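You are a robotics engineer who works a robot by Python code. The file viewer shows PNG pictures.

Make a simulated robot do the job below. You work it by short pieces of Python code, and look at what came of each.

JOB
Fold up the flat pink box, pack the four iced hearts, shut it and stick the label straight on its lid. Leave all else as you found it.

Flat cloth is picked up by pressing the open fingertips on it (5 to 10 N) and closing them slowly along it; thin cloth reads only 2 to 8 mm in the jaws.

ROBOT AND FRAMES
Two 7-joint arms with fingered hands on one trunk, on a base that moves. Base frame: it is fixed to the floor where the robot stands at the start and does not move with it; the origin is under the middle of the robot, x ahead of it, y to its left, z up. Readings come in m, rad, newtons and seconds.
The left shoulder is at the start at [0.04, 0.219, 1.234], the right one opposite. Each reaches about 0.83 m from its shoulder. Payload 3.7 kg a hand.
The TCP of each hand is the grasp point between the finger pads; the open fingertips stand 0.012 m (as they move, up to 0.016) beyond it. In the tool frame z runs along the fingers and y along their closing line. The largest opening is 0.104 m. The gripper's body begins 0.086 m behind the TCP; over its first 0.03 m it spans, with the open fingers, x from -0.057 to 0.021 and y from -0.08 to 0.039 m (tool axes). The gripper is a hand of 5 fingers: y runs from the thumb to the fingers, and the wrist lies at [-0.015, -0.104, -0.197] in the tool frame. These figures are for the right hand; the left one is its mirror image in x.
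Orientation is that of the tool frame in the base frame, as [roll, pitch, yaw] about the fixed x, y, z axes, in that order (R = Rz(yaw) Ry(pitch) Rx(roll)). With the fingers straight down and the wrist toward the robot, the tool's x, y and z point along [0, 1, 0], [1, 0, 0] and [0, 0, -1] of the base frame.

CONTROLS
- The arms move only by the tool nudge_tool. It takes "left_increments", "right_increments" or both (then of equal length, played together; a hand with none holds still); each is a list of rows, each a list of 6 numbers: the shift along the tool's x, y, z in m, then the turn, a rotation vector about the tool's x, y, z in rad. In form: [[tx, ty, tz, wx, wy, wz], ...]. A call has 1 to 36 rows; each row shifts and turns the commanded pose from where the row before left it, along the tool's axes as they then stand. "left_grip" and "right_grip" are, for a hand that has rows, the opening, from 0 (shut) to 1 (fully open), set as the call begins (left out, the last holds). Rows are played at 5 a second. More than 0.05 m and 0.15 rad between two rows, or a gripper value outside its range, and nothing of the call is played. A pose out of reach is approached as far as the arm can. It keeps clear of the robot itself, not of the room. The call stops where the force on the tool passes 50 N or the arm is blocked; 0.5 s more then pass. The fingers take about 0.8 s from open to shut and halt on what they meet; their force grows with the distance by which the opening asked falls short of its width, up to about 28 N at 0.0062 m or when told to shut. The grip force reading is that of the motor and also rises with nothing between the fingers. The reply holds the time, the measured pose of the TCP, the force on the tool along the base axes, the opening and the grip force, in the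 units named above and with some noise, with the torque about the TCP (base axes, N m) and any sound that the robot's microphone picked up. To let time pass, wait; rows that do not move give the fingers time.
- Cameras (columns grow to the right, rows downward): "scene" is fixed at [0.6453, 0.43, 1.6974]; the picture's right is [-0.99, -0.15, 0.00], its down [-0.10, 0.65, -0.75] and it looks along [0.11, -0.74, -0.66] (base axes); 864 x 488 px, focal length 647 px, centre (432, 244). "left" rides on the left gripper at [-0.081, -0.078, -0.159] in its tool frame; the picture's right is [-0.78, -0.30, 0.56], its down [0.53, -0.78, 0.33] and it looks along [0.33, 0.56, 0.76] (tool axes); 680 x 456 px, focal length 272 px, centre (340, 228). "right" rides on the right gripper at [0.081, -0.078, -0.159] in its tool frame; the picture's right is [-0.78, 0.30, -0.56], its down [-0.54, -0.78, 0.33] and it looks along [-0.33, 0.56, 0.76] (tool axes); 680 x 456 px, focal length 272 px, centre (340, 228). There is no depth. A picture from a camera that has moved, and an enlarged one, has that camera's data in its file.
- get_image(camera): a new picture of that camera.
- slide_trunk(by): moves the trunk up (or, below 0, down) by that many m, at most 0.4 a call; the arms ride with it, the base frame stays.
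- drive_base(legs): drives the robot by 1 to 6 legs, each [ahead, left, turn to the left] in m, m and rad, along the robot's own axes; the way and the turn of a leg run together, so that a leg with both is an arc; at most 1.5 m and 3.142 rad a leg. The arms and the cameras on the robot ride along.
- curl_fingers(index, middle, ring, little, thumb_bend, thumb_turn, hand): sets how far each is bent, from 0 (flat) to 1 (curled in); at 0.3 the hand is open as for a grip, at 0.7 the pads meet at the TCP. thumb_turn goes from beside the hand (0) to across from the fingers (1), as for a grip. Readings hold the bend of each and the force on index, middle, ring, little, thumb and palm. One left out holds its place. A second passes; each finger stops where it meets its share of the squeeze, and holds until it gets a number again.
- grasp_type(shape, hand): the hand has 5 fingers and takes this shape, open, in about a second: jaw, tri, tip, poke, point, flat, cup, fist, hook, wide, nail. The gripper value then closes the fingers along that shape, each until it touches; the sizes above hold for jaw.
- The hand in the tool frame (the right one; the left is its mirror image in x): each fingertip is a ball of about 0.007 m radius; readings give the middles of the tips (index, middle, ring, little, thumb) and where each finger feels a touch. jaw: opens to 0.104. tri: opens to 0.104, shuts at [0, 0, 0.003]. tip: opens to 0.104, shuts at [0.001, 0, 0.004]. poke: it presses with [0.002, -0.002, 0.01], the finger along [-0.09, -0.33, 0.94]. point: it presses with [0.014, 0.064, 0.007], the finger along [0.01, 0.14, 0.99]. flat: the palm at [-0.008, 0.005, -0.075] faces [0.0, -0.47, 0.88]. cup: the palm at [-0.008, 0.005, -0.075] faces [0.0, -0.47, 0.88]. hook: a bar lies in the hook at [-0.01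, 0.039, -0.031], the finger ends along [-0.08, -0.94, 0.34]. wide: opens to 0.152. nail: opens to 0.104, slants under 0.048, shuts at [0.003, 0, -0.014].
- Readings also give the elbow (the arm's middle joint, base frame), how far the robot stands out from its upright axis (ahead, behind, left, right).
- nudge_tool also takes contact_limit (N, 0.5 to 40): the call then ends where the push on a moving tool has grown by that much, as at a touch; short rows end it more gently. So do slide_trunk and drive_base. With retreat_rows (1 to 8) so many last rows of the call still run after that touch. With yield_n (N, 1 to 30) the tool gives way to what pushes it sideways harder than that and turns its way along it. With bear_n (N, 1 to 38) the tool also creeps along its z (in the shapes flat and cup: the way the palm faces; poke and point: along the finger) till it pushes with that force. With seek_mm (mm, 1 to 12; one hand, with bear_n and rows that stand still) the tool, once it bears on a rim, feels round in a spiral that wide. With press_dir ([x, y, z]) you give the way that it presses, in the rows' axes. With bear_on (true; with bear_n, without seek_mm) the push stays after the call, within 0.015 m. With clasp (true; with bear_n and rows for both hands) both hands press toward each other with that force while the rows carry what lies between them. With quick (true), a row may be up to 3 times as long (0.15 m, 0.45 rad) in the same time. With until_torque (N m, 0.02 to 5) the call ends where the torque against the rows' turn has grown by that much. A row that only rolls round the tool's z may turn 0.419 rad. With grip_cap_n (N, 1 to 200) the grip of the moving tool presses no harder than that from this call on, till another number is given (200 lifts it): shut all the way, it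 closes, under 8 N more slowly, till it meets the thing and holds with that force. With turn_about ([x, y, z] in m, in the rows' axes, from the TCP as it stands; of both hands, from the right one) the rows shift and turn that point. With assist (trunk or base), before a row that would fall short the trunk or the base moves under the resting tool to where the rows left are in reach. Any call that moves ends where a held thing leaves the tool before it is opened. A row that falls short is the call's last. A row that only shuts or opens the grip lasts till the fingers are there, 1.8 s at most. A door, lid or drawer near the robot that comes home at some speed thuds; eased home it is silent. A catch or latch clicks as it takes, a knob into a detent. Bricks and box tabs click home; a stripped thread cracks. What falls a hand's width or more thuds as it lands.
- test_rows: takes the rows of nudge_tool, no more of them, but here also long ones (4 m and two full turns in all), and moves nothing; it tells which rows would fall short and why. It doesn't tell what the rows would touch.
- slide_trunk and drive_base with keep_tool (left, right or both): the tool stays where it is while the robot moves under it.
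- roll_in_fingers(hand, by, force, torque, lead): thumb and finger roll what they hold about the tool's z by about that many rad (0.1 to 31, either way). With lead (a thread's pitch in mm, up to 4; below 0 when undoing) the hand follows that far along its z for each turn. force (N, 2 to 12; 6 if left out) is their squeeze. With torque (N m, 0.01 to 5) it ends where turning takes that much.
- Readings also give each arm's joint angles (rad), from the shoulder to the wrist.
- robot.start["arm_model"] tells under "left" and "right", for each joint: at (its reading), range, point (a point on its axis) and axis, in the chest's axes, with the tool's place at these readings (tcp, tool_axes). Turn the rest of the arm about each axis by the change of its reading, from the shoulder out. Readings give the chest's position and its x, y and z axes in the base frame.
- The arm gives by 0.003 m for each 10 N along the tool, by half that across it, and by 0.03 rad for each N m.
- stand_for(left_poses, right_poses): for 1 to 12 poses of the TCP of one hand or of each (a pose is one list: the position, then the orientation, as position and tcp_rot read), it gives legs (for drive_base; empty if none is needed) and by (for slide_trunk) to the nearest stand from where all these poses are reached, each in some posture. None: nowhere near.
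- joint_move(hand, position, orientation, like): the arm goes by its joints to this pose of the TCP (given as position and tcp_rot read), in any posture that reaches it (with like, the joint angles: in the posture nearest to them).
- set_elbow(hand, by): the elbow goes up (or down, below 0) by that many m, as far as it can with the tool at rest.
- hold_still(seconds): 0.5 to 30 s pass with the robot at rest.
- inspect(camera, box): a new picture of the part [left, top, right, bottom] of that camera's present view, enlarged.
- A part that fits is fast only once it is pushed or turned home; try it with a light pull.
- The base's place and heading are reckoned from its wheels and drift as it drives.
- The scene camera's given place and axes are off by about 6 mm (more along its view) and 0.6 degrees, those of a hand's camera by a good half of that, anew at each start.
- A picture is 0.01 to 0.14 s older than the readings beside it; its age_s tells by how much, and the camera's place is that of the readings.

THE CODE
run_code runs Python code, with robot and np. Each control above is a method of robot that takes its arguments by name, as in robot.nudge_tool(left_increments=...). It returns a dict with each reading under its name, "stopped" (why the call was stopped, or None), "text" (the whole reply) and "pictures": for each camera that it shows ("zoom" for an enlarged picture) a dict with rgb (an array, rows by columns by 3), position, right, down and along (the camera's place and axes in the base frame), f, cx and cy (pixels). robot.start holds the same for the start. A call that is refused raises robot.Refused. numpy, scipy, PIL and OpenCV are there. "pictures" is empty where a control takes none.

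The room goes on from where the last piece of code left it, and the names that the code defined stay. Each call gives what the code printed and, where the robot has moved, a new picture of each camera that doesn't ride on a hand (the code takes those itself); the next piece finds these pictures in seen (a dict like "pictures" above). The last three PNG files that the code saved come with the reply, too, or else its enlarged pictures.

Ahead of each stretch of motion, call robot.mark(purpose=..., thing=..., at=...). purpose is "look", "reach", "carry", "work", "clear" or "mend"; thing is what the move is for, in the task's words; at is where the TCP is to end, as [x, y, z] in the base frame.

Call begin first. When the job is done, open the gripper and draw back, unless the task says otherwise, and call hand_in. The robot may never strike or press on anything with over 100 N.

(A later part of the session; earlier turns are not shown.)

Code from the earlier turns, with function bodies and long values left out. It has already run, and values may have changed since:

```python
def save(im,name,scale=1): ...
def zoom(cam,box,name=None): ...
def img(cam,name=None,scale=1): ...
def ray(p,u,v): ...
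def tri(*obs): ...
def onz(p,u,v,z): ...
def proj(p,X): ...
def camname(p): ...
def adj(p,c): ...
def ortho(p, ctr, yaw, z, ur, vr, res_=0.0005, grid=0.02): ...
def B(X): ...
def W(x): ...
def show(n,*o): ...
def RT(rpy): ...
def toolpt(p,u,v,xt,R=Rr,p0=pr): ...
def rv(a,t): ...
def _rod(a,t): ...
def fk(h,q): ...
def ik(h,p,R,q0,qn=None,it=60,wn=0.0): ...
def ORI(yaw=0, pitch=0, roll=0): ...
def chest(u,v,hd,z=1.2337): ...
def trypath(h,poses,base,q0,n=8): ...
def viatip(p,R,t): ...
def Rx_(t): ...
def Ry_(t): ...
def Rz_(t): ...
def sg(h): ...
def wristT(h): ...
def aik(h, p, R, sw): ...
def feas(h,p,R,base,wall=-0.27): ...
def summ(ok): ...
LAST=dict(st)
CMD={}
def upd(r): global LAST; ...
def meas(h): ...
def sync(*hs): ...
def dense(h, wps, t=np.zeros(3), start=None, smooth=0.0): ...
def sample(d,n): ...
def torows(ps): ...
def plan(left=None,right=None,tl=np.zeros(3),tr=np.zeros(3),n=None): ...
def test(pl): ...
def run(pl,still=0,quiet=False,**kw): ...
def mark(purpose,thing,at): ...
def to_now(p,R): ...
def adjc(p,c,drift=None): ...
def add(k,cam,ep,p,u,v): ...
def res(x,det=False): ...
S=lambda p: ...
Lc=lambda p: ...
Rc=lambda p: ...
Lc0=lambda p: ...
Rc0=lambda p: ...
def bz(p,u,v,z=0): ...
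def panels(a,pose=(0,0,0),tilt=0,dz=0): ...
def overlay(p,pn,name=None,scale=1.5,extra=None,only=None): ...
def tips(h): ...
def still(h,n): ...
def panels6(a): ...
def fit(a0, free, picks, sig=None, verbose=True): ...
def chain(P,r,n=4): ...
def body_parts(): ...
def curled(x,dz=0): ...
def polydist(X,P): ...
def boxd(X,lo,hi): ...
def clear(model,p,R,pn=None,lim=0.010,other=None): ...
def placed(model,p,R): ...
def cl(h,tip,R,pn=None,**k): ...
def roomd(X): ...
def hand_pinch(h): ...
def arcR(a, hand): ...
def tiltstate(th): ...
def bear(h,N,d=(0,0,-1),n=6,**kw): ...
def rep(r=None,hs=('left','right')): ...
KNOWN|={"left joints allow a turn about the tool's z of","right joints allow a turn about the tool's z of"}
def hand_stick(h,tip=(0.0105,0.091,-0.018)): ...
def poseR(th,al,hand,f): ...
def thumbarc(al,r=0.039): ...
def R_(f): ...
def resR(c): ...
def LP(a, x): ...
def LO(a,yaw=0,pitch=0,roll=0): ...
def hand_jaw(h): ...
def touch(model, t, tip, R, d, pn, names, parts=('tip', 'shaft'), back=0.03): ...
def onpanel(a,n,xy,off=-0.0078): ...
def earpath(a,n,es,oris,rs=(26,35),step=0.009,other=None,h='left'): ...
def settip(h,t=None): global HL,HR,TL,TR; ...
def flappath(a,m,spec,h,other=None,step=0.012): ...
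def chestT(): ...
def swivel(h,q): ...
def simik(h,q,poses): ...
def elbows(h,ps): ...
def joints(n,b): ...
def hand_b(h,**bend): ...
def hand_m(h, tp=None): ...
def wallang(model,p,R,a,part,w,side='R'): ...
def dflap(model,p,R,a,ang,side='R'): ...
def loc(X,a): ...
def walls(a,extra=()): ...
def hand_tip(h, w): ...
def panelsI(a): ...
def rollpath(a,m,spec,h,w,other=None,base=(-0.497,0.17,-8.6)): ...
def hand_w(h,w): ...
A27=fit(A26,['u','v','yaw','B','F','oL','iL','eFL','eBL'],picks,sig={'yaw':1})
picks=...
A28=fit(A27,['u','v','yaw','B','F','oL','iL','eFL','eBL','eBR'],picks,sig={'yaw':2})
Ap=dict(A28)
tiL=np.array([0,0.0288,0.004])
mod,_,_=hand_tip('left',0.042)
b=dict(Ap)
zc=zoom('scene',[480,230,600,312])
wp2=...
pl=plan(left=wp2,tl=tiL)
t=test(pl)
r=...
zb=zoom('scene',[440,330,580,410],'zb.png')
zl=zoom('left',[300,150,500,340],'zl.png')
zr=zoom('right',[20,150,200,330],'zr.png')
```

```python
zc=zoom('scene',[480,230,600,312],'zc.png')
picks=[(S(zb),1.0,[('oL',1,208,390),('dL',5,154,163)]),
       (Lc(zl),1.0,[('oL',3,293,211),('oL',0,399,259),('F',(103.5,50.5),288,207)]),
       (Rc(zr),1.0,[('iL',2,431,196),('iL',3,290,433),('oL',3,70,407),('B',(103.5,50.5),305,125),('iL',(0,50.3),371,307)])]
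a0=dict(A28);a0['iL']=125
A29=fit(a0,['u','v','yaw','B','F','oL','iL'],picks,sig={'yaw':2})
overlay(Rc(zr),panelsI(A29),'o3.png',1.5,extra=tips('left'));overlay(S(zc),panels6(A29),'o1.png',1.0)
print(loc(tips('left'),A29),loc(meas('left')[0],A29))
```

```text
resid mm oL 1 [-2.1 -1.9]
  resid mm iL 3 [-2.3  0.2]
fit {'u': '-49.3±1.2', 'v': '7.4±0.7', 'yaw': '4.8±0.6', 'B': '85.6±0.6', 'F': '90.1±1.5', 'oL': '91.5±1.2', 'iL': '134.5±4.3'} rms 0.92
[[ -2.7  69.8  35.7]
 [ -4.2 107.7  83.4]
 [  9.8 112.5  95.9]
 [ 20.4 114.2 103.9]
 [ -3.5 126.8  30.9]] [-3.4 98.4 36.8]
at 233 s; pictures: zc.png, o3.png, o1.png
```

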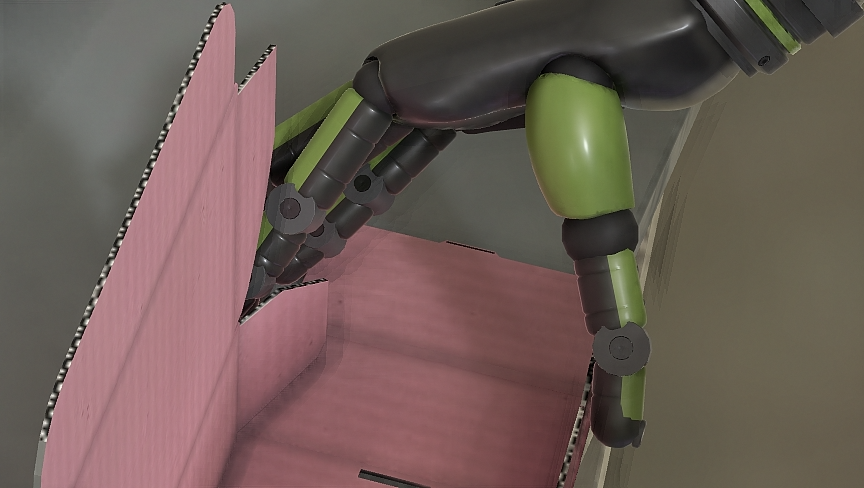

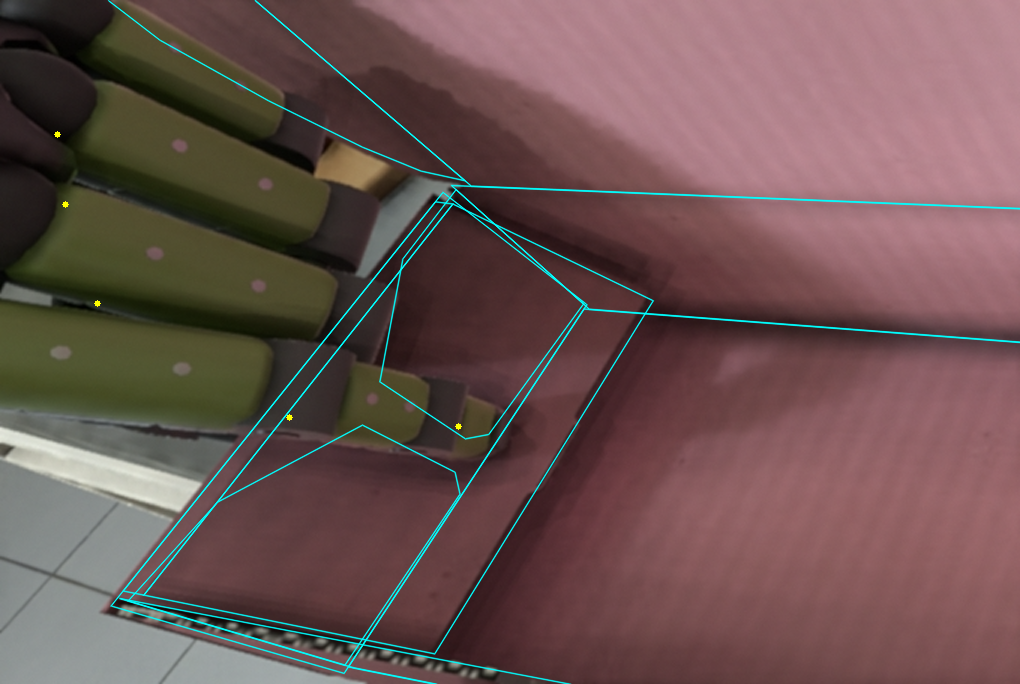

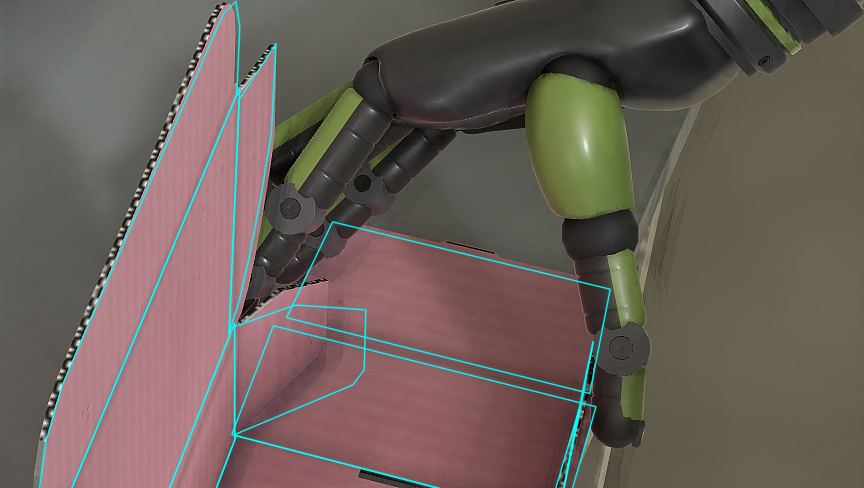

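```python
Ap=dict(A29);Ap.update(z=0,roll=0,tilt=0,v=6.6,u=-48.7)
pl=plan(left=[(LP(Ap,(-4,102.5,32.5)),LO(Ap,-88,2,10),0.003),(LP(Ap,(-4,103.3,31)),LO(Ap,-89,0,10),0.002)],n=3)
mark('work','left inner wall of the box (press it out against the ears)',pl['left'][-1][0])
r=run(pl,still=4,left_grip=0.0,grip_cap_n=7)
print(r['text'][-400:]);print(r.get('left_mean force'),r.get('left_touch'),LAST['left_fingertips'],loc(tips('left'),Ap))
zl=zoom('left',[300,150,500,340],'zl.png');zr=zoom('right',[20,150,200,330],'zr.png')
```

```text
extra {'left_mean force': [0.25, 0.16, 0.24], 'left_touch': [[-0.0012, 0.0137, 0.0047], None, None, None, [-0.0008, -0.0064, 0.0008]], 'right_mean force': [-0.29, -0.09, 0.16]}
left tcp [-0.0604  0.1104  0.0314] err [1.  1.2 0.4] 0.005 F [-0.5 -0.  -0.3] M [-0.02 -0.02  0.02] w 0.028 ff [1.6, 0.0, 0.1, 0.0, 2.0, 0.0]
    q [1.023, 0.557, -1.48, 1.787, 0.955, -0.812, -0.103] elbow [-0.169  0.494  0.265] index [-59.2  91.6  28.3] [-0.0012, 0.0188, 0.003]
051, 1.518, 1.222, -1.164, 0.098]
right_elbow: [0.1721, -0.3915, 0.966]
left joints allow a turn about the tool's z of: [2.967, -2.269]
trunk travel left (down, up): [-0.47, 0.001]
robot x, y, heading: [0.2137, -0.0047, -0.445]
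stands out: [0.581, 0.289, 0.432, 0.43]
chest position: [0.2158, -0.0056, 1.2319]
chest axes: [[0.9051, -0.4252, -0.0023], [0.4252, 0.9051, 0.0007], [0.0018, -0.0016, 1.0]]
[0.25, 0.16, 0.24] [[-0.0012, 0.0137, 0.0047], None, None, None, [-0.0008, -0.0064, 0.0008]] [[-0.0012, 0.0188, 0.003], [0.0092, -0.0037, -0.056], [0.0243, -0.0068, -0.0621], [0.036, -0.0065, -0.0679], [-0.0011, -0.0131, 0.0013]] [[ -3.2  85.6  28.3]
 [ -3.8 108.3  88.1]
 [  9.9 111.6  96.8]
 [ 20.4 111.5 104.6]
 [ -3.9 117.5  29.9]]
at 235 s; pictures: scene, zl.png, zr.png
```

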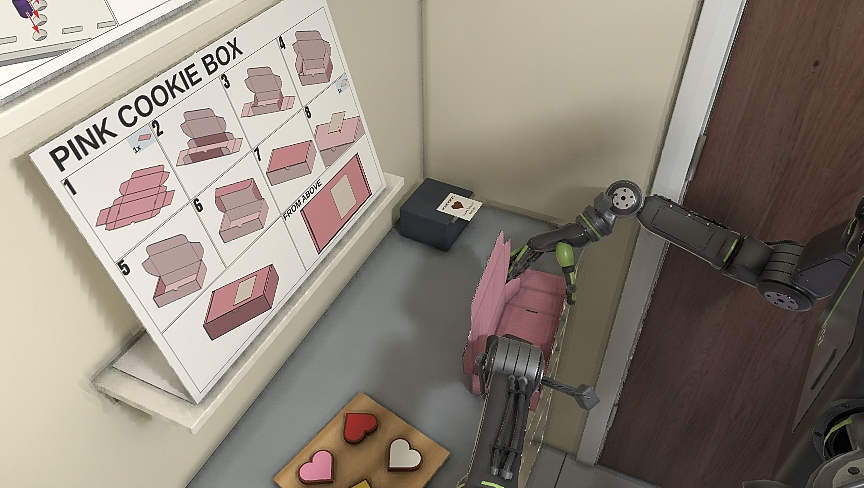

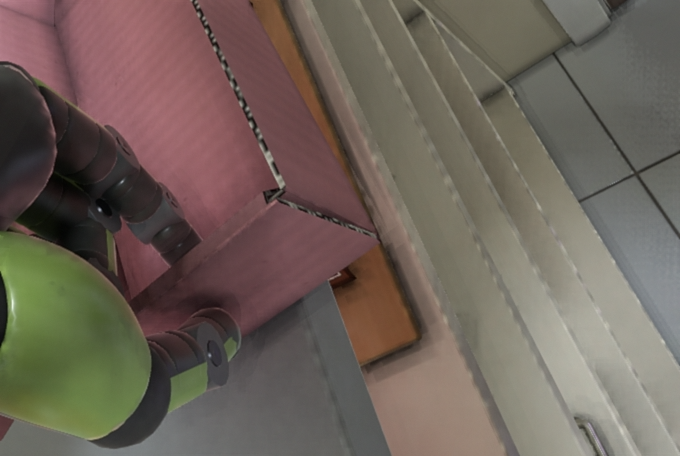

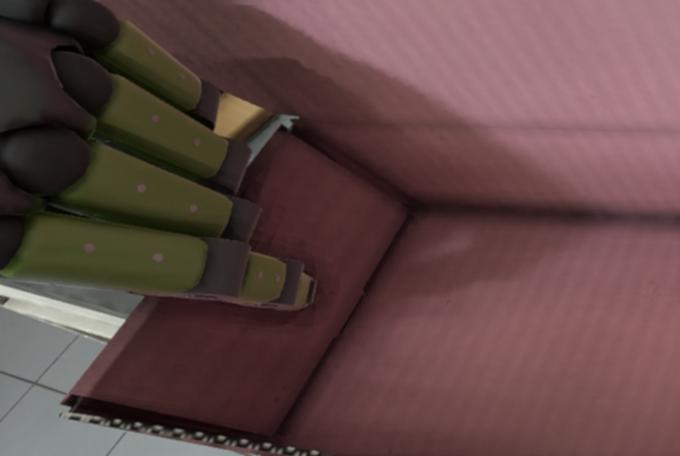

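```python
r=run(still('left',5),left_grip=0.0,grip_cap_n=10)
print([l for l in r['text'].split('\n') if 'sound' in l.lower() or 'click' in l.lower()]);print(r.get('left_mean force'),r.get('left_touch'),LAST['left_fingertips'],loc(tips('left'),Ap)[[0,4]])
zl=zoom('left',[300,150,500,340],'zl.png');zr=zoom('right',[20,150,200,330],'zr.png')
```

```text
extra {'left_mean force': [-0.07, 0.2, 0.03], 'left_touch': [[-0.001, 0.0105, 0.004], None, None, None, [-0.001, -0.0031, 0.0024]], 'right_mean force': [0.01, -0.18, -0.06]}
left tcp [-0.0602  0.1103  0.0315] err [1.2 1.2 0.5] 0.005 F [-0.5  0.2  0.6] M [0.   0.02 0.04] w 0.0174 ff [5.9, 0.0, 0.0, 0.0, 6.5, 0.0]
    q [1.023, 0.557, -1.48, 1.787, 0.955, -0.812, -0.103] elbow [-0.169  0.494  0.265] index [-59.   94.7  28.3] [-0.0009, 0.0157, 0.0031]
[]
[-0.07, 0.2, 0.03] [[-0.001, 0.0105, 0.004], None, None, None, [-0.001, -0.0031, 0.0024]] [[-0.0009, 0.0157, 0.0031], [0.0091, -0.0011, -0.0595], [0.0253, -0.0041, -0.066], [0.0373, -0.0055, -0.0709], [-0.001, -0.009, 0.0024]] [[ -2.9  88.6  28.3]
 [ -3.4 113.3  28.9]]
at 237 s; pictures: scene, zl.png, zr.png
```

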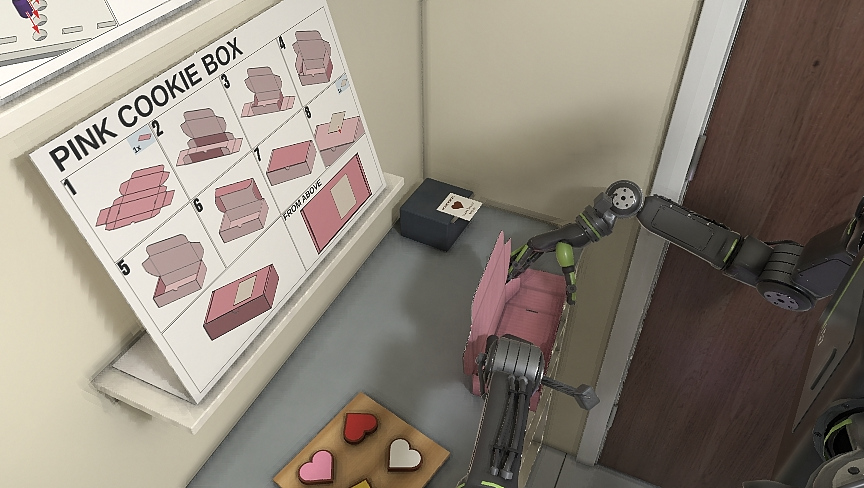

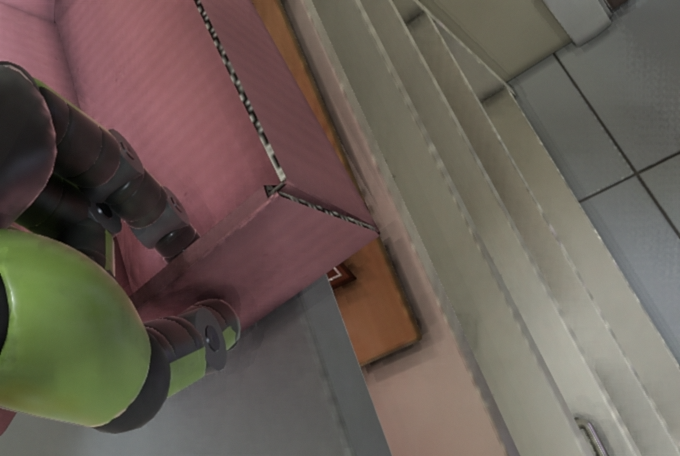

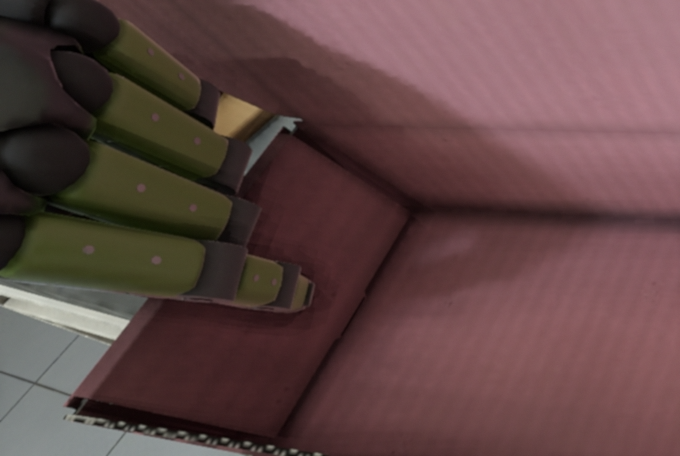

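```python
z1=zoom('left',[360,210,440,270],'z1.png');z2=zoom('right',[80,220,170,330],'z2.png');z3=zoom('right',[25,280,115,340],'z3.png')
```

```text
at 237 s; pictures: z1.png, z2.png, z3.png
```

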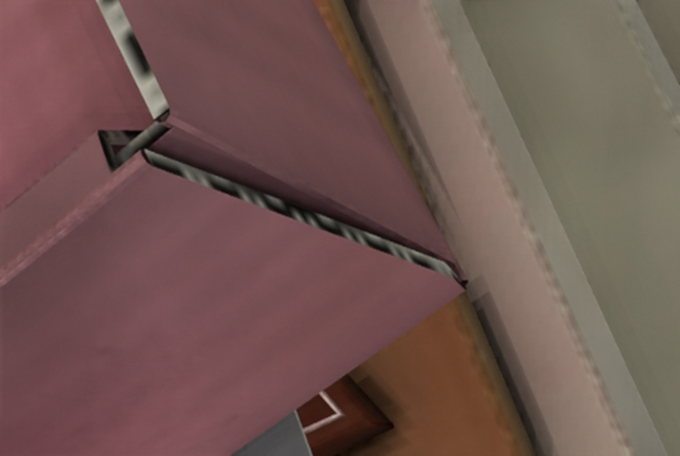

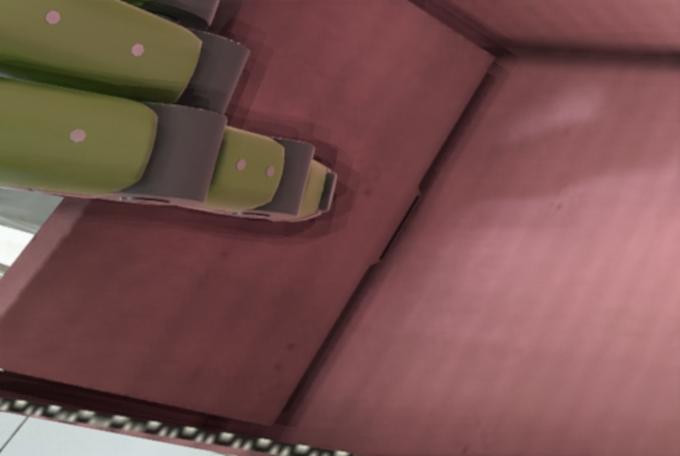

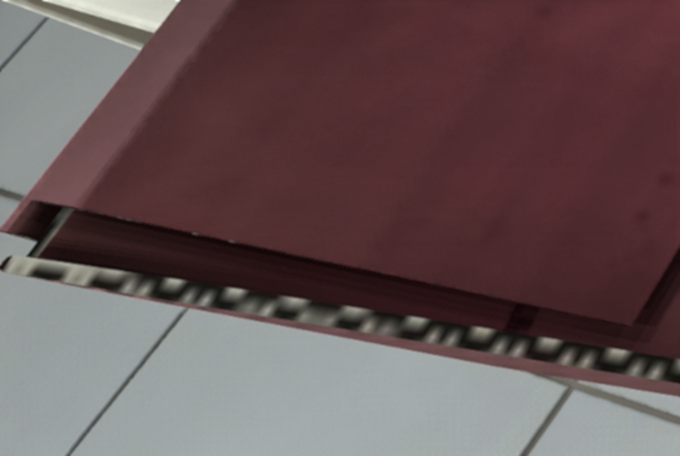

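```python
def snd(r): return [l for l in r['text'].split('\n') if 'sound' in l.lower() or 'click' in l.lower() or 'heard' in l.lower()]
r=run(still('left',5),left_grip=0.0,grip_cap_n=18)
print(snd(r));print(r.get('left_mean force'),r.get('left_touch'),LAST['left_fingertips'],loc(tips('left'),Ap)[[0,4]])
z1=zoom('left',[360,210,440,270],'z1.png');z2=zoom('right',[80,220,170,330],'z2.png');zr=zoom('right',[20,150,200,330],'zr.png')
```

```text
extra {'left_mean force': [0.06, 0.01, 0.33], 'left_touch': [[-0.0009, 0.0115, 0.0053], None, None, None, [-0.0015, -0.0032, 0.0008]], 'right_mean force': [-0.11, -0.13, 0.21]}
left tcp [-0.0603  0.1104  0.0315] err [1.1 1.2 0.5] 0.006 F [-0.   0.5  0.4] M [-0.04 -0.03 -0.02] w 0.0164 ff [13.0, 0.0, 0.0, 0.0, 13.9, 0.0]
    q [1.021, 0.557, -1.48, 1.787, 0.955, -0.81, -0.103] elbow [-0.169  0.494  0.265] index [-58.8  95.5  28.1] [-0.0006, 0.015, 0.0034]
[]
[0.06, 0.01, 0.33] [[-0.0009, 0.0115, 0.0053], None, None, None, [-0.0015, -0.0032, 0.0008]] [[-0.0006, 0.015, 0.0034], [0.0091, -0.0011, -0.0595], [0.0253, -0.0041, -0.066], [0.0373, -0.0055, -0.0709], [-0.0015, -0.0082, 0.0006]] [[ -2.6  89.4  28.1]
 [ -4.3 112.6  30.6]]
at 238 s; pictures: scene, z1.png, z2.png, zr.png
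```

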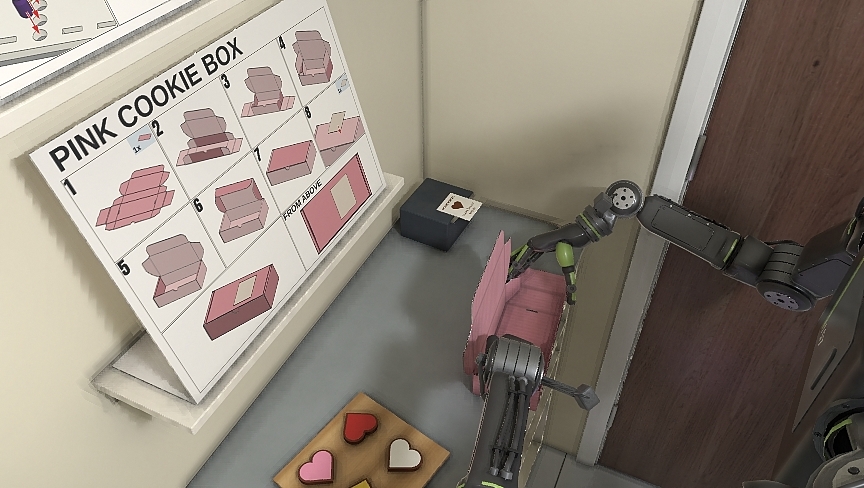

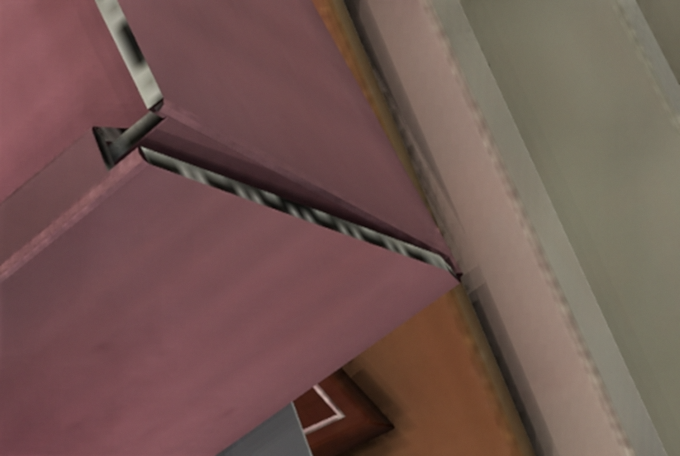

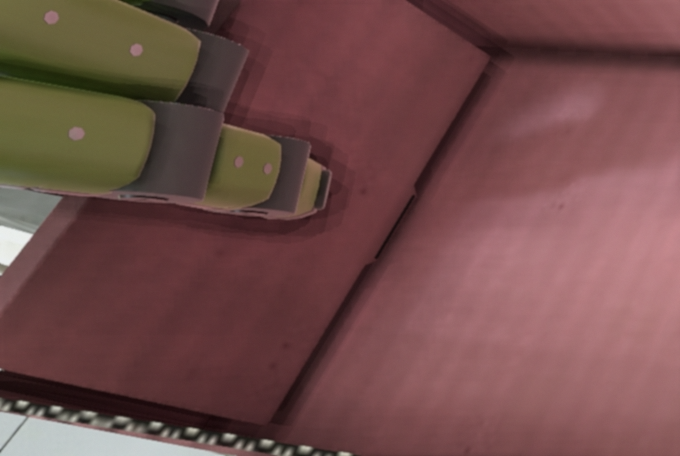

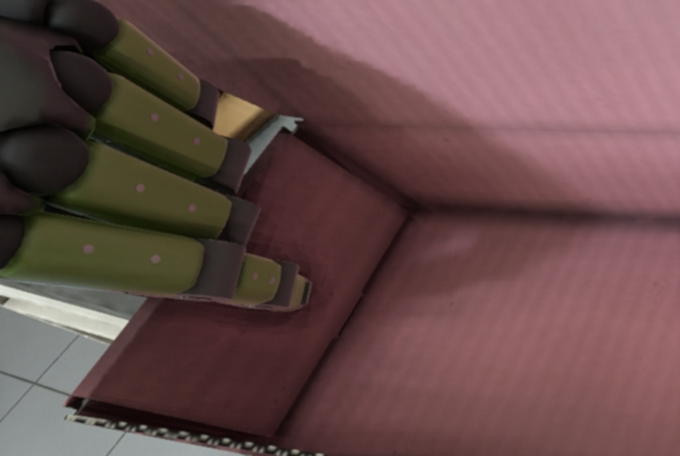

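```python
tm=np.array([0,0.003,0.003]);cur=CMD['left'][0]+CMD['left'][1]@tm
pl=plan(left=[(cur+[0,0,0.001],LO(Ap,-89,13,10),0.008)],tl=tm)
r=run(pl,still=3)
print(snd(r));print(r.get('left_mean force'),r.get('left_touch'),LAST['left_fingertips'],loc(tips('left'),Ap)[[0,4]])
z1=zoom('left',[350,190,460,290],'z1.png');z2=zoom('right',[80,220,170,330],'z2.png');zr=zoom('right',[20,150,200,330],'zr.png')
```

```text
extra {'left_mean force': [-0.2, 0.26, 0.2], 'left_touch': [[-0.0004, 0.0085, 0.0019], None, None, None, [-0.0005, 0.001, 0.0021]], 'right_mean force': [-0.06, -0.11, 0.32], 'right_touch': [[0.008, 0.0475, -0.0131], None, None, None, None]}
left tcp [-0.0606  0.1108  0.031 ] err [ 0.7  1.  -0.3] 0.002 F [0.4 0.8 0.1] M [ 0.04  0.02 -0.01] w 0.0109 ff [13.7, 0.1, 0.1, 0.0, 13.8, 0.0]
    q [0.942, 0.661, -1.463, 1.787, 1.077, -0.517, -0.291] elbow [-0.188  0.526  0.256] index [-60.9  99.4  30.6] [-0.0015, 0.0109, 0.0027]
[]
[-0.2, 0.26, 0.2] [[-0.0004, 0.0085, 0.0019], None, None, None, [-0.0005, 0.001, 0.0021]] [[-0.0015, 0.0109, 0.0027], [0.0091, -0.0011, -0.0595], [0.0253, -0.0041, -0.066], [0.0373, -0.0055, -0.0709], [-0.0014, -0.004, 0.0005]] [[ -4.3  93.5  30.6]
 [ -4.3 108.6  29.4]]
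at 239 s; pictures: scene, z1.png, z2.png, zr.png
```

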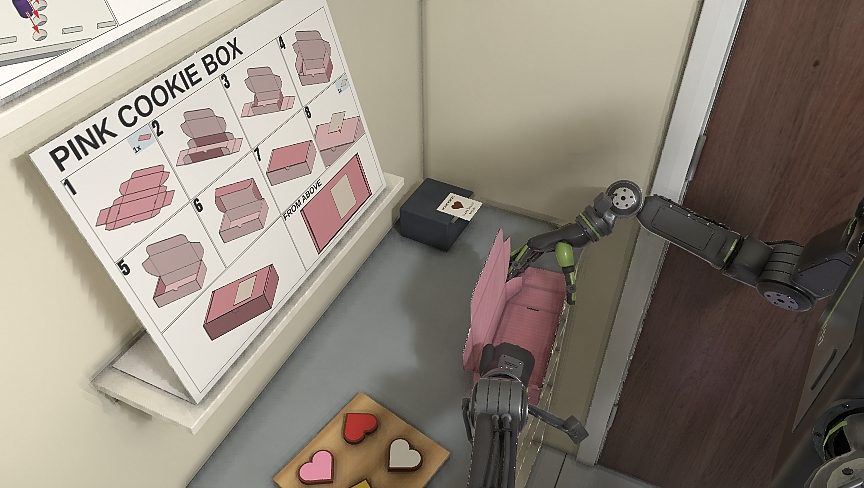

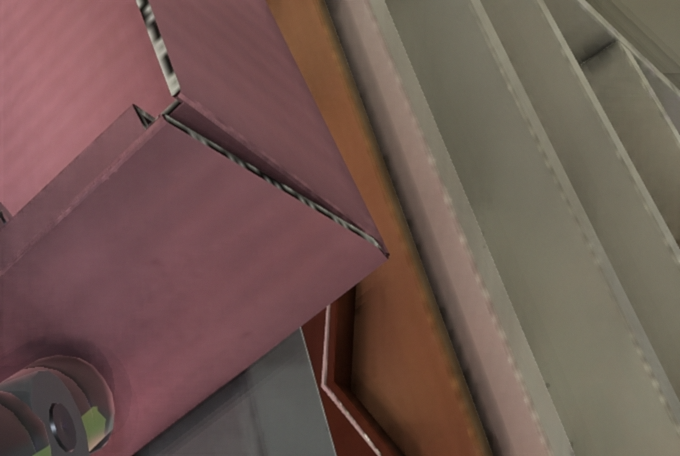

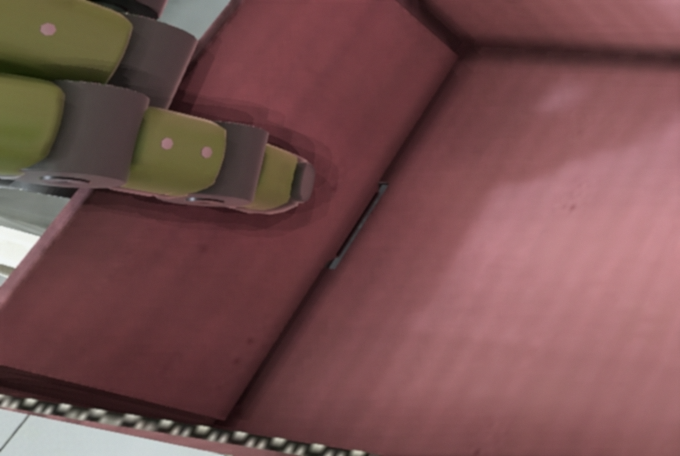

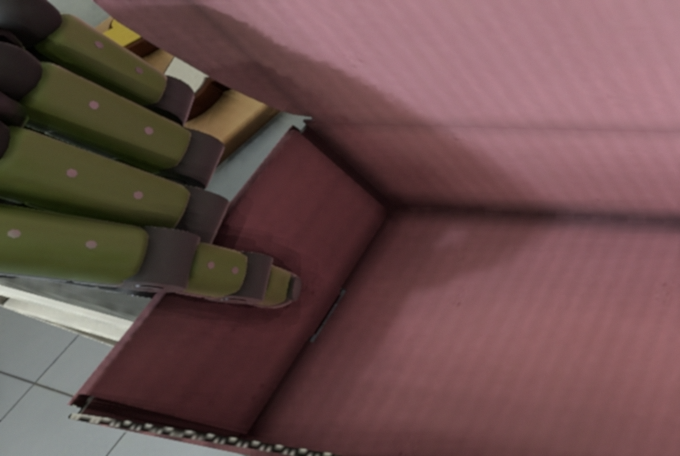

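```python
cur=CMD['left'][0]+CMD['left'][1]@tm
pl=plan(left=[(cur+[0,0,-0.0025],LO(Ap,-89,-6,10),0.012)],tl=tm)
mod,_,_=hand_tip('left',0.006);b=dict(Ap);b['iL']=180;b['oL']=90;print(clear(mod,*pl['left'][-1],panelsI(b),0.008))
mark('work','left tab of the box (press it down into its slot)',pl['left'][-1][0])
r=run(pl,still=2)
print(snd(r));print(r.get('left_mean force'),r.get('left_touch'),LAST['left_fingertips'],loc(tips('left'),Ap)[[0,4]])
z1=zoom('left',[350,190,460,290],'z1.png');z2=zoom('right',[80,220,170,330],'z2.png');zr=zoom('right',[20,150,200,330],'zr.png')
```

```text
index-iL:-0 thumb-oL:1 index-eFL:2 thumb-sL:3 middle-iL:3 middle-sL:3 thumb-eFL:3 middle-oL:4 index-eBL:4 index-oL:4 thumb-iL:6 thumb-eBL:8
extra {'left_mean force': [0.31, -0.42, 0.7], 'left_touch': [[-0.0008, 0.0066, 0.0038], None, None, None, [-0.0003, 0.0002, 0.0016]], 'right_mean force': [0.25, -0.09, 0.39]}
left tcp [-0.0609  0.1101  0.0297] err [ 0.5  1.3 -0.1] 0.004 F [ 0.4 -0.1 -0.2] M [-0.05 -0.01  0.01] w 0.0101 ff [14.5, 0.0, 0.1, 0.0, 14.2, 0.1]
    q [1.052, 0.494, -1.489, 1.759, 0.948, -0.941, -0.058] elbow [-0.159  0.477  0.268] index [-60.9  99.3  26.3] [-0.0016, 0.0111, 0.002]
[]
[0.31, -0.42, 0.7] [[-0.0008, 0.0066, 0.0038], None, None, None, [-0.0003, 0.0002, 0.0016]] [[-0.0016, 0.0111, 0.002], [0.0091, -0.0011, -0.0595], [0.0253, -0.0041, -0.066], [0.0373, -0.0055, -0.0709], [-0.0007, -0.0049, 0.002]] [[ -4.3  93.4  26.3]
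 [ -3.9 109.3  28.1]]
at 241 s; pictures: scene, z1.png, z2.png, zr.png
```

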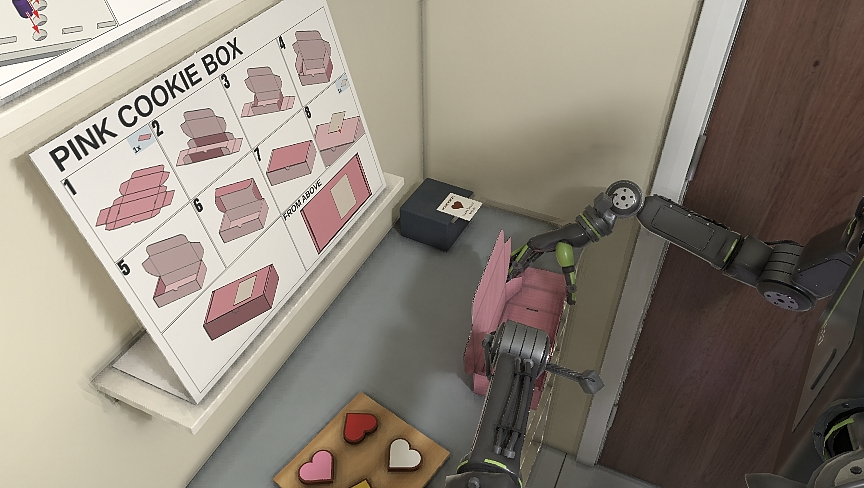

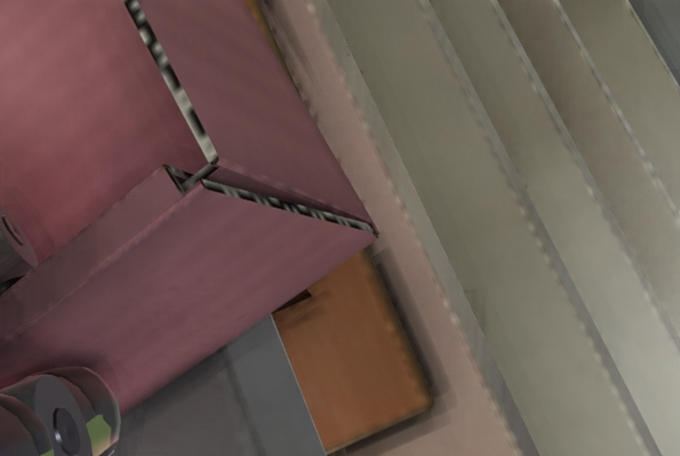

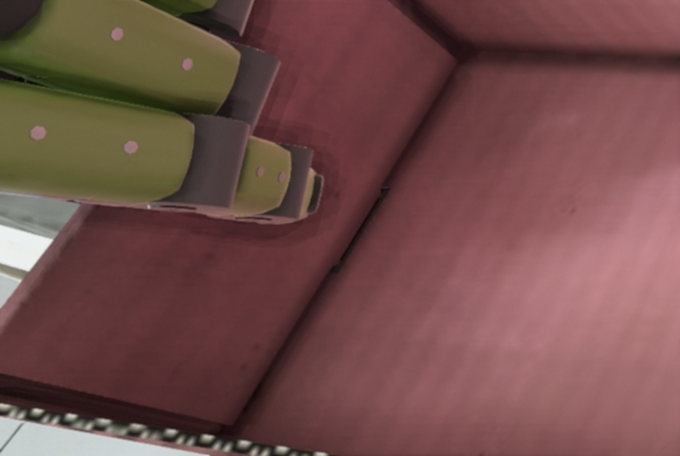

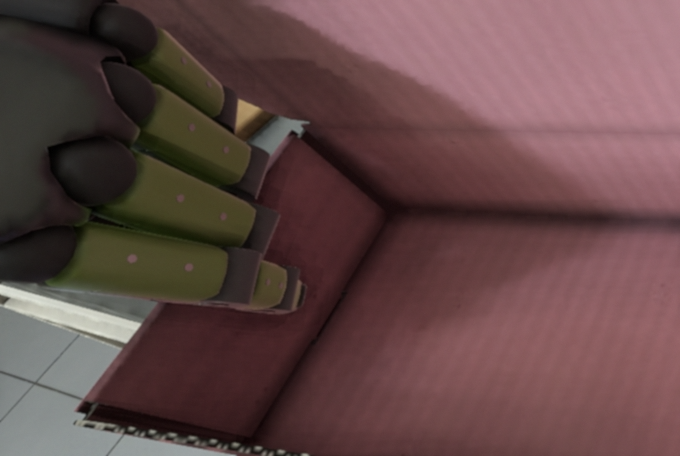

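```python
R=meas('left')[1]
r=upd(robot.nudge_tool(left_increments=[[0.]*6]*5,bear_n=12,press_dir=[float(x) for x in R.T@np.array([0,0,-1.])]))
print({k:v for k,v in r.items() if k not in KNOWN});sync('left');rep(r,('left',))
print(snd(r));print(LAST['left_fingertips'],loc(tips('left'),Ap)[[0,4]])
z1=zoom('left',[350,190,460,290],'z1.png');z2=zoom('right',[80,220,170,330],'z2.png');zr=zoom('right',[20,150,200,330],'zr.png')
```

```text
{'left_mean force': [-1.02, 2.38, 9.99], 'left_touch': [[-0.0004, 0.0064, 0.0022], None, None, None, [-0.0007, -0.0017, 0.0009]], 'right_mean force': [0.1, -0.06, 0.04]}
left tcp [-0.061   0.1089  0.0279] err [0. 0. 0.] 0.000 F [-2.   1.5 11.2] M [-0.04  0.03 -0.01] w 0.0113 ff [15.2, 0.0, 0.0, 0.0, 17.8, 0.1]
    q [1.047, 0.494, -1.487, 1.752, 0.944, -0.929, -0.065] elbow [-0.16   0.474  0.267] index [-60.3  99.   25.5] [-0.0007, 0.0101, 0.0013]
[]
[[-0.0007, 0.0101, 0.0013], [0.0091, -0.0011, -0.0595], [0.0253, -0.0041, -0.066], [0.0373, -0.0055, -0.0709], [-0.0015, -0.0064, 0.0021]] [[ -3.7  93.   25.5]
 [ -4.9 109.5  26.2]]
at 243 s; pictures: scene, z1.png, z2.png, zr.png
```

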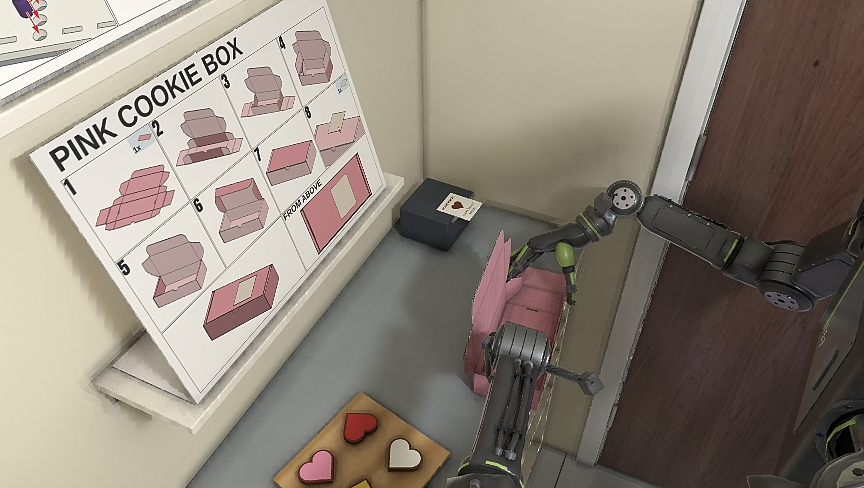

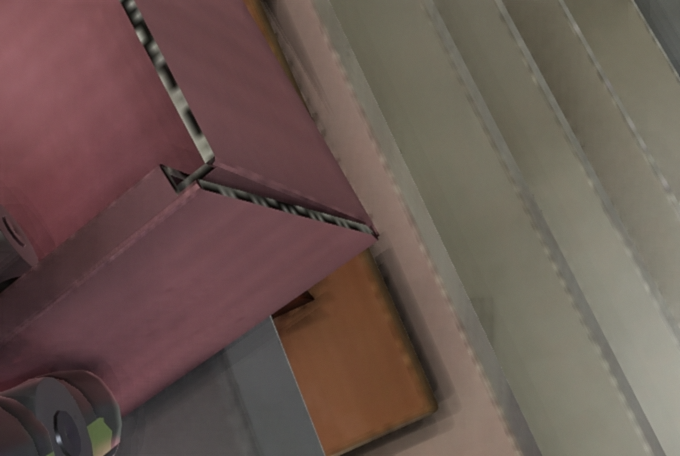

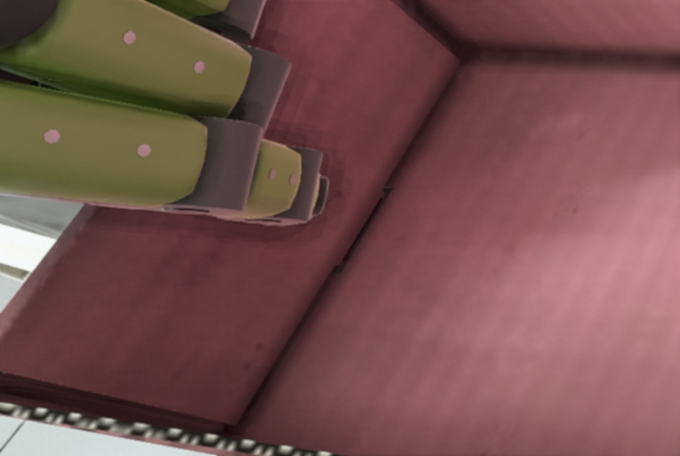

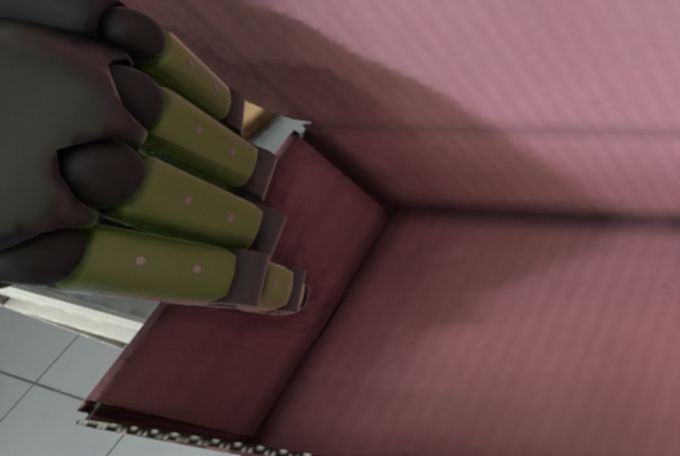

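```python
print(sorted(KNOWN));print(r['text'][:200]);print(r['text'][-700:])
z1=zoom('left',[365,215,405,250],'z1.png');z2=zoom('right',[95,250,155,300],'z2.png');z3=zoom('right',[25,295,75,335],'z3.png')
```

```text
['arm_model', 'chest axes', 'chest position', "left joints allow a turn about the tool's z of", 'left_bend', 'left_contact_force', 'left_elbow', 'left_finger forces', 'left_fingertips', 'left_grasp_force', 'left_gripper_width', 'left_joint angles', 'left_moment', 'left_position', 'left_shape', 'left_tcp_rot', 'pictures', "right joints allow a turn about the tool's z of", 'right_bend', 'right_contact_force', 'right_elbow', 'right_finger forces', 'right_fingertips', 'right_grasp_force', 'right_gripper_width', 'right_joint angles', 'right_moment', 'right_position', 'right_shape', 'right_tcp_rot', 'robot x, y, heading', 'stands out', 'stopped', 'text', 'time_s', 'trunk travel left (down, up)']
time_s: 242.5
left_position: [0.6132, -0.1889, 0.8496]
left_tcp_rot: [-3.046, -0.177, -0.196]
left_contact_force: [-1.5, 2.0, 11.2]
left_mean force: [-1.02, 2.38, 9.99]
left_moment: [-0.03, 0.04, -0.0
hape: wide
right_bend: [0.27, 0.28, 0.27, 0.29, 0.38, 0.97]
right_finger forces: [0.2, 0.0, 0.0, 0.1, 0.1, 0.0]
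right_fingertips: [[0.0065, 0.062, 0.001], [-0.0111, 0.0631, 0.0017], [-0.027, 0.0641, -0.0025], [-0.0427, 0.0576, -0.0197], [0.0002, -0.0635, -0.0006]]
right_joint angles: [0.239, 0.485, -0.051, 1.513, 1.222, -1.164, 0.096]
right_elbow: [0.1721, -0.3915, 0.966]
left joints allow a turn about the tool's z of: [2.967, -2.094]
trunk travel left (down, up): [-0.47, 0.001]
robot x, y, heading: [0.2137, -0.0047, -0.445]
stands out: [0.58, 0.29, 0.414, 0.43]
chest position: [0.2137, -0.0055, 1.2336]
chest axes: [[0.9051, -0.4252, -0.001], [0.4252, 0.9051, 0.0005], [0.0007, -0.0008, 1.0]]
at 243 s; pictures: z1.png, z2.png, z3.png
```

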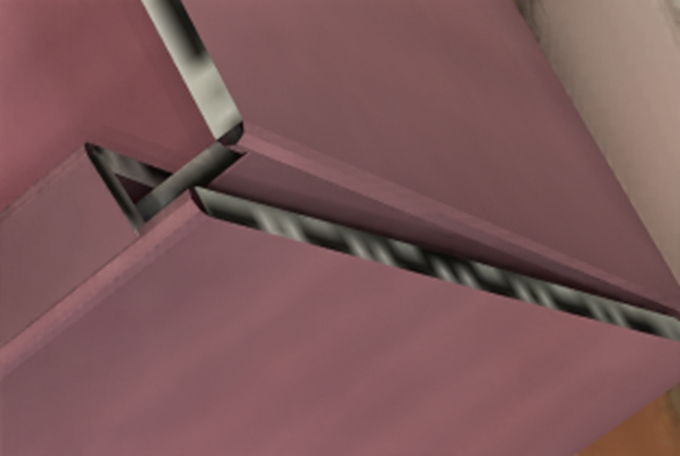

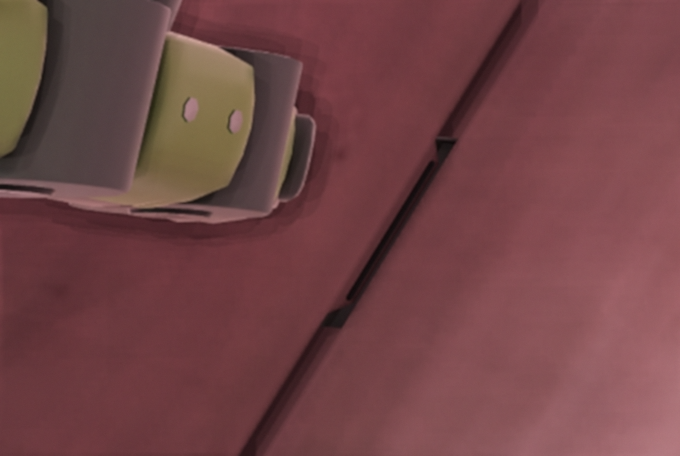

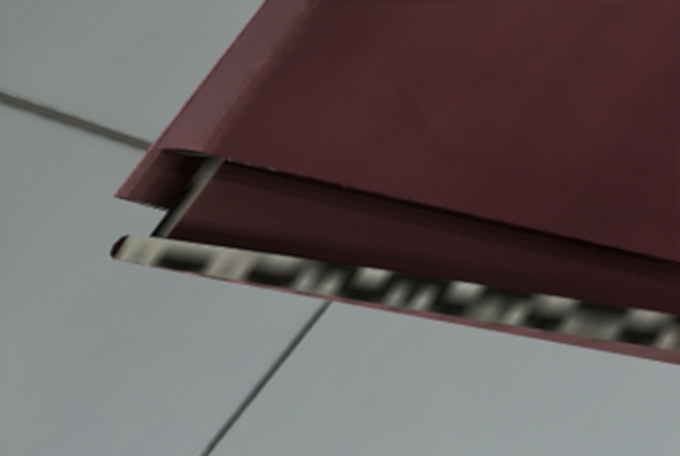

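```python
cur=CMD['left'][0]+CMD['left'][1]@tm
pl=plan(left=[(cur+[0,-0.0005,-0.003],LO(Ap,-89,-18,10),0.01)],right=[(CMD['right'][0]+Rz_(np.radians(Ap['yaw']))@np.array([-0.003,0.006,0.0]),None,0.003)],tl=tm,n=4)
b=dict(Ap);b.update(iL=180,oL=90,B=90);print(clear(mod,*pl['left'][-1],panelsI(b),0.008));t=test(pl)
if 'every row' in t['text']:
    r=run(pl,still=3,right_grip=0.70)
    print(snd(r));print(r.get('left_mean force'),LAST['left_fingertips'],loc(tips('left'),Ap)[[0,4]])
z1=zoom('left',[350,200,430,270],'z1.png');z2=zoom('right',[95,240,165,300],'z2.png');zr=zoom('right',[20,150,200,330],'zr.png')
```

```text
thumb-oL:-3 thumb-sL:-3 index-iL:-0 middle-iL:1 middle-sL:1 thumb-eFL:1 thumb-iL:2 index-eFL:2 index-eBL:3 index-oL:4 middle-oL:5 thumb-eBL:5 palm-lid:8 little-lid:8
rows 4 TEST: every row is in reach
left fingertips at the last pose, as now bent (base frame): [[0.611, -0.197, 0.836], [0.609, -0.205, 0.899], [0.623, -0.208, 0.909], [0.633, -0.211, 0.916], [0.613, -0.182, 0.841]]
right fingertips at the last pose, as now bent (base frame): [[0.632, -0.414, 0.857], [0.63, -0.425, 0.844], [0.625, -0.438, 0.836], [0.612, -0.459, 0.838], [0.511, -0.38, 0.862]]
extra {'left_mean force': [0.32, 1.23, 14.2], 'left_touch': [[-0.0031, 0.0062, 0.0033], None, None, None, [-0.0022, -0.0021, 0.0003]], 'right_mean force': [-0.22, -0.79, -0.19], 'right_touch': [[0.0093, 0.0572, 0.0051], None, None, None, None], 'heard': 'click', 'stopped in row 7 (right hand)': 'the held thing left the tool; the commanded pose is now the measured one'}
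STOPPED: stopped in row 7 (right hand): the held thing left the tool; the commanded pose is now the measured one
left tcp [-0.0596  0.1072  0.0272] err [0. 0. 0.] 0.000 F [-0.2  1.3  3.4] M [-0.12 -0.04 -0.03] w 0.0113 ff [15.1, 0.0, 0.0, 0.0, 15.9, 0.0]
    q [1.119, 0.353, -1.527, 1.66, 0.951, -1.162, 0.007] elbow [-0.141  0.431  0.28 ] index [-61.1  98.8  22.4] [-0.0032, 0.0091, 0.0015]
right tcp [-0.0399 -0.1048  0.0355] err [0. 0. 0.] 0.000 F [ 1.  -0.6  0.9] M [ 0.02 -0.03  0.02] w 0.1063 ff [0.7, 0.0, 0.0, 0.1, 0.2, 0.0]
    q [0.223, 0.482, -0.052, 1.545, 1.211, -1.161, 0.117] elbow [-0.431 -0.21   0.138] index [  22.3 -100.9   35. ] [0.0065, 0.062, 0.001]
['heard: click']
[0.32, 1.23, 14.2] [[-0.0032, 0.0091, 0.0015], [0.0091, -0.0011, -0.0595], [0.0253, -0.0041, -0.066], [0.0373, -0.0055, -0.0709], [-0.0031, -0.0072, 0.0012]] [[ -4.6  92.9  22.4]
 [ -5.8 108.3  27.7]]
at 245 s; pictures: scene, z1.png, z2.png, zr.png
```

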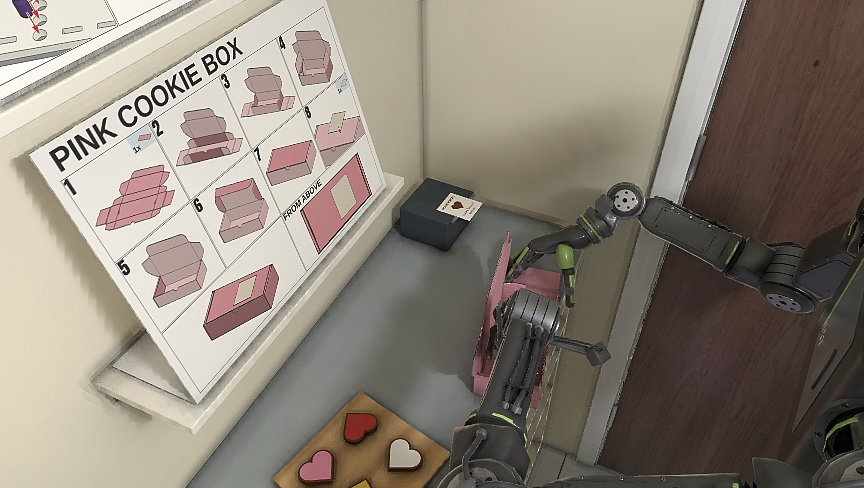

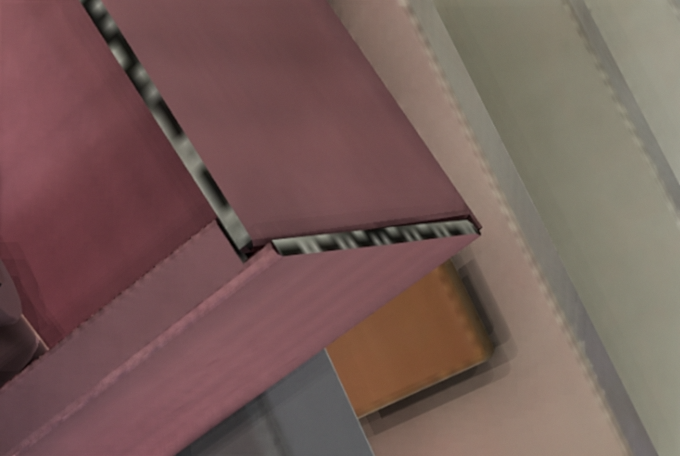

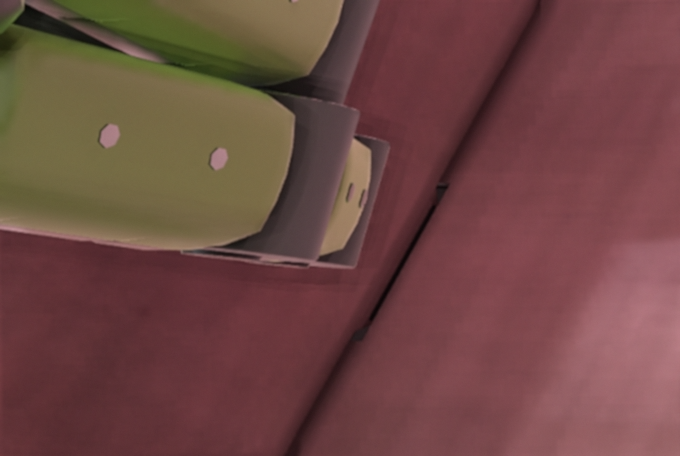

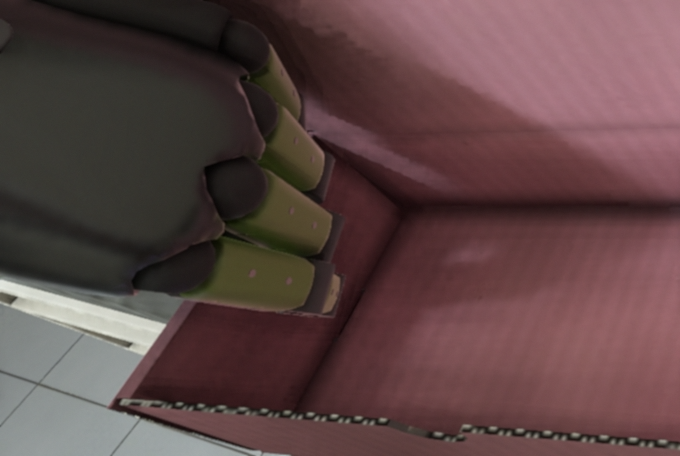

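```python
zc=zoom('scene',[480,230,600,312],'zc.png');R2=img('right','R2.png',1.5);zb=zoom('scene',[450,340,570,410],'zb.png')
print(LAST['right_gripper_width'],loc(tips('right'),Ap),loc(meas('right')[0],Ap))
```

```text
0.1063 [[  61.7 -113.2   35. ]
 [  58.2 -123.7   20.8]
 [  56.3 -138.2   12.2]
 [  50.6 -161.8   15.6]
 [ -61.5 -104.8   39.5]] [  -0.6 -111.8   35.5]
at 245 s; pictures: zc.png, R2.png, zb.png
```

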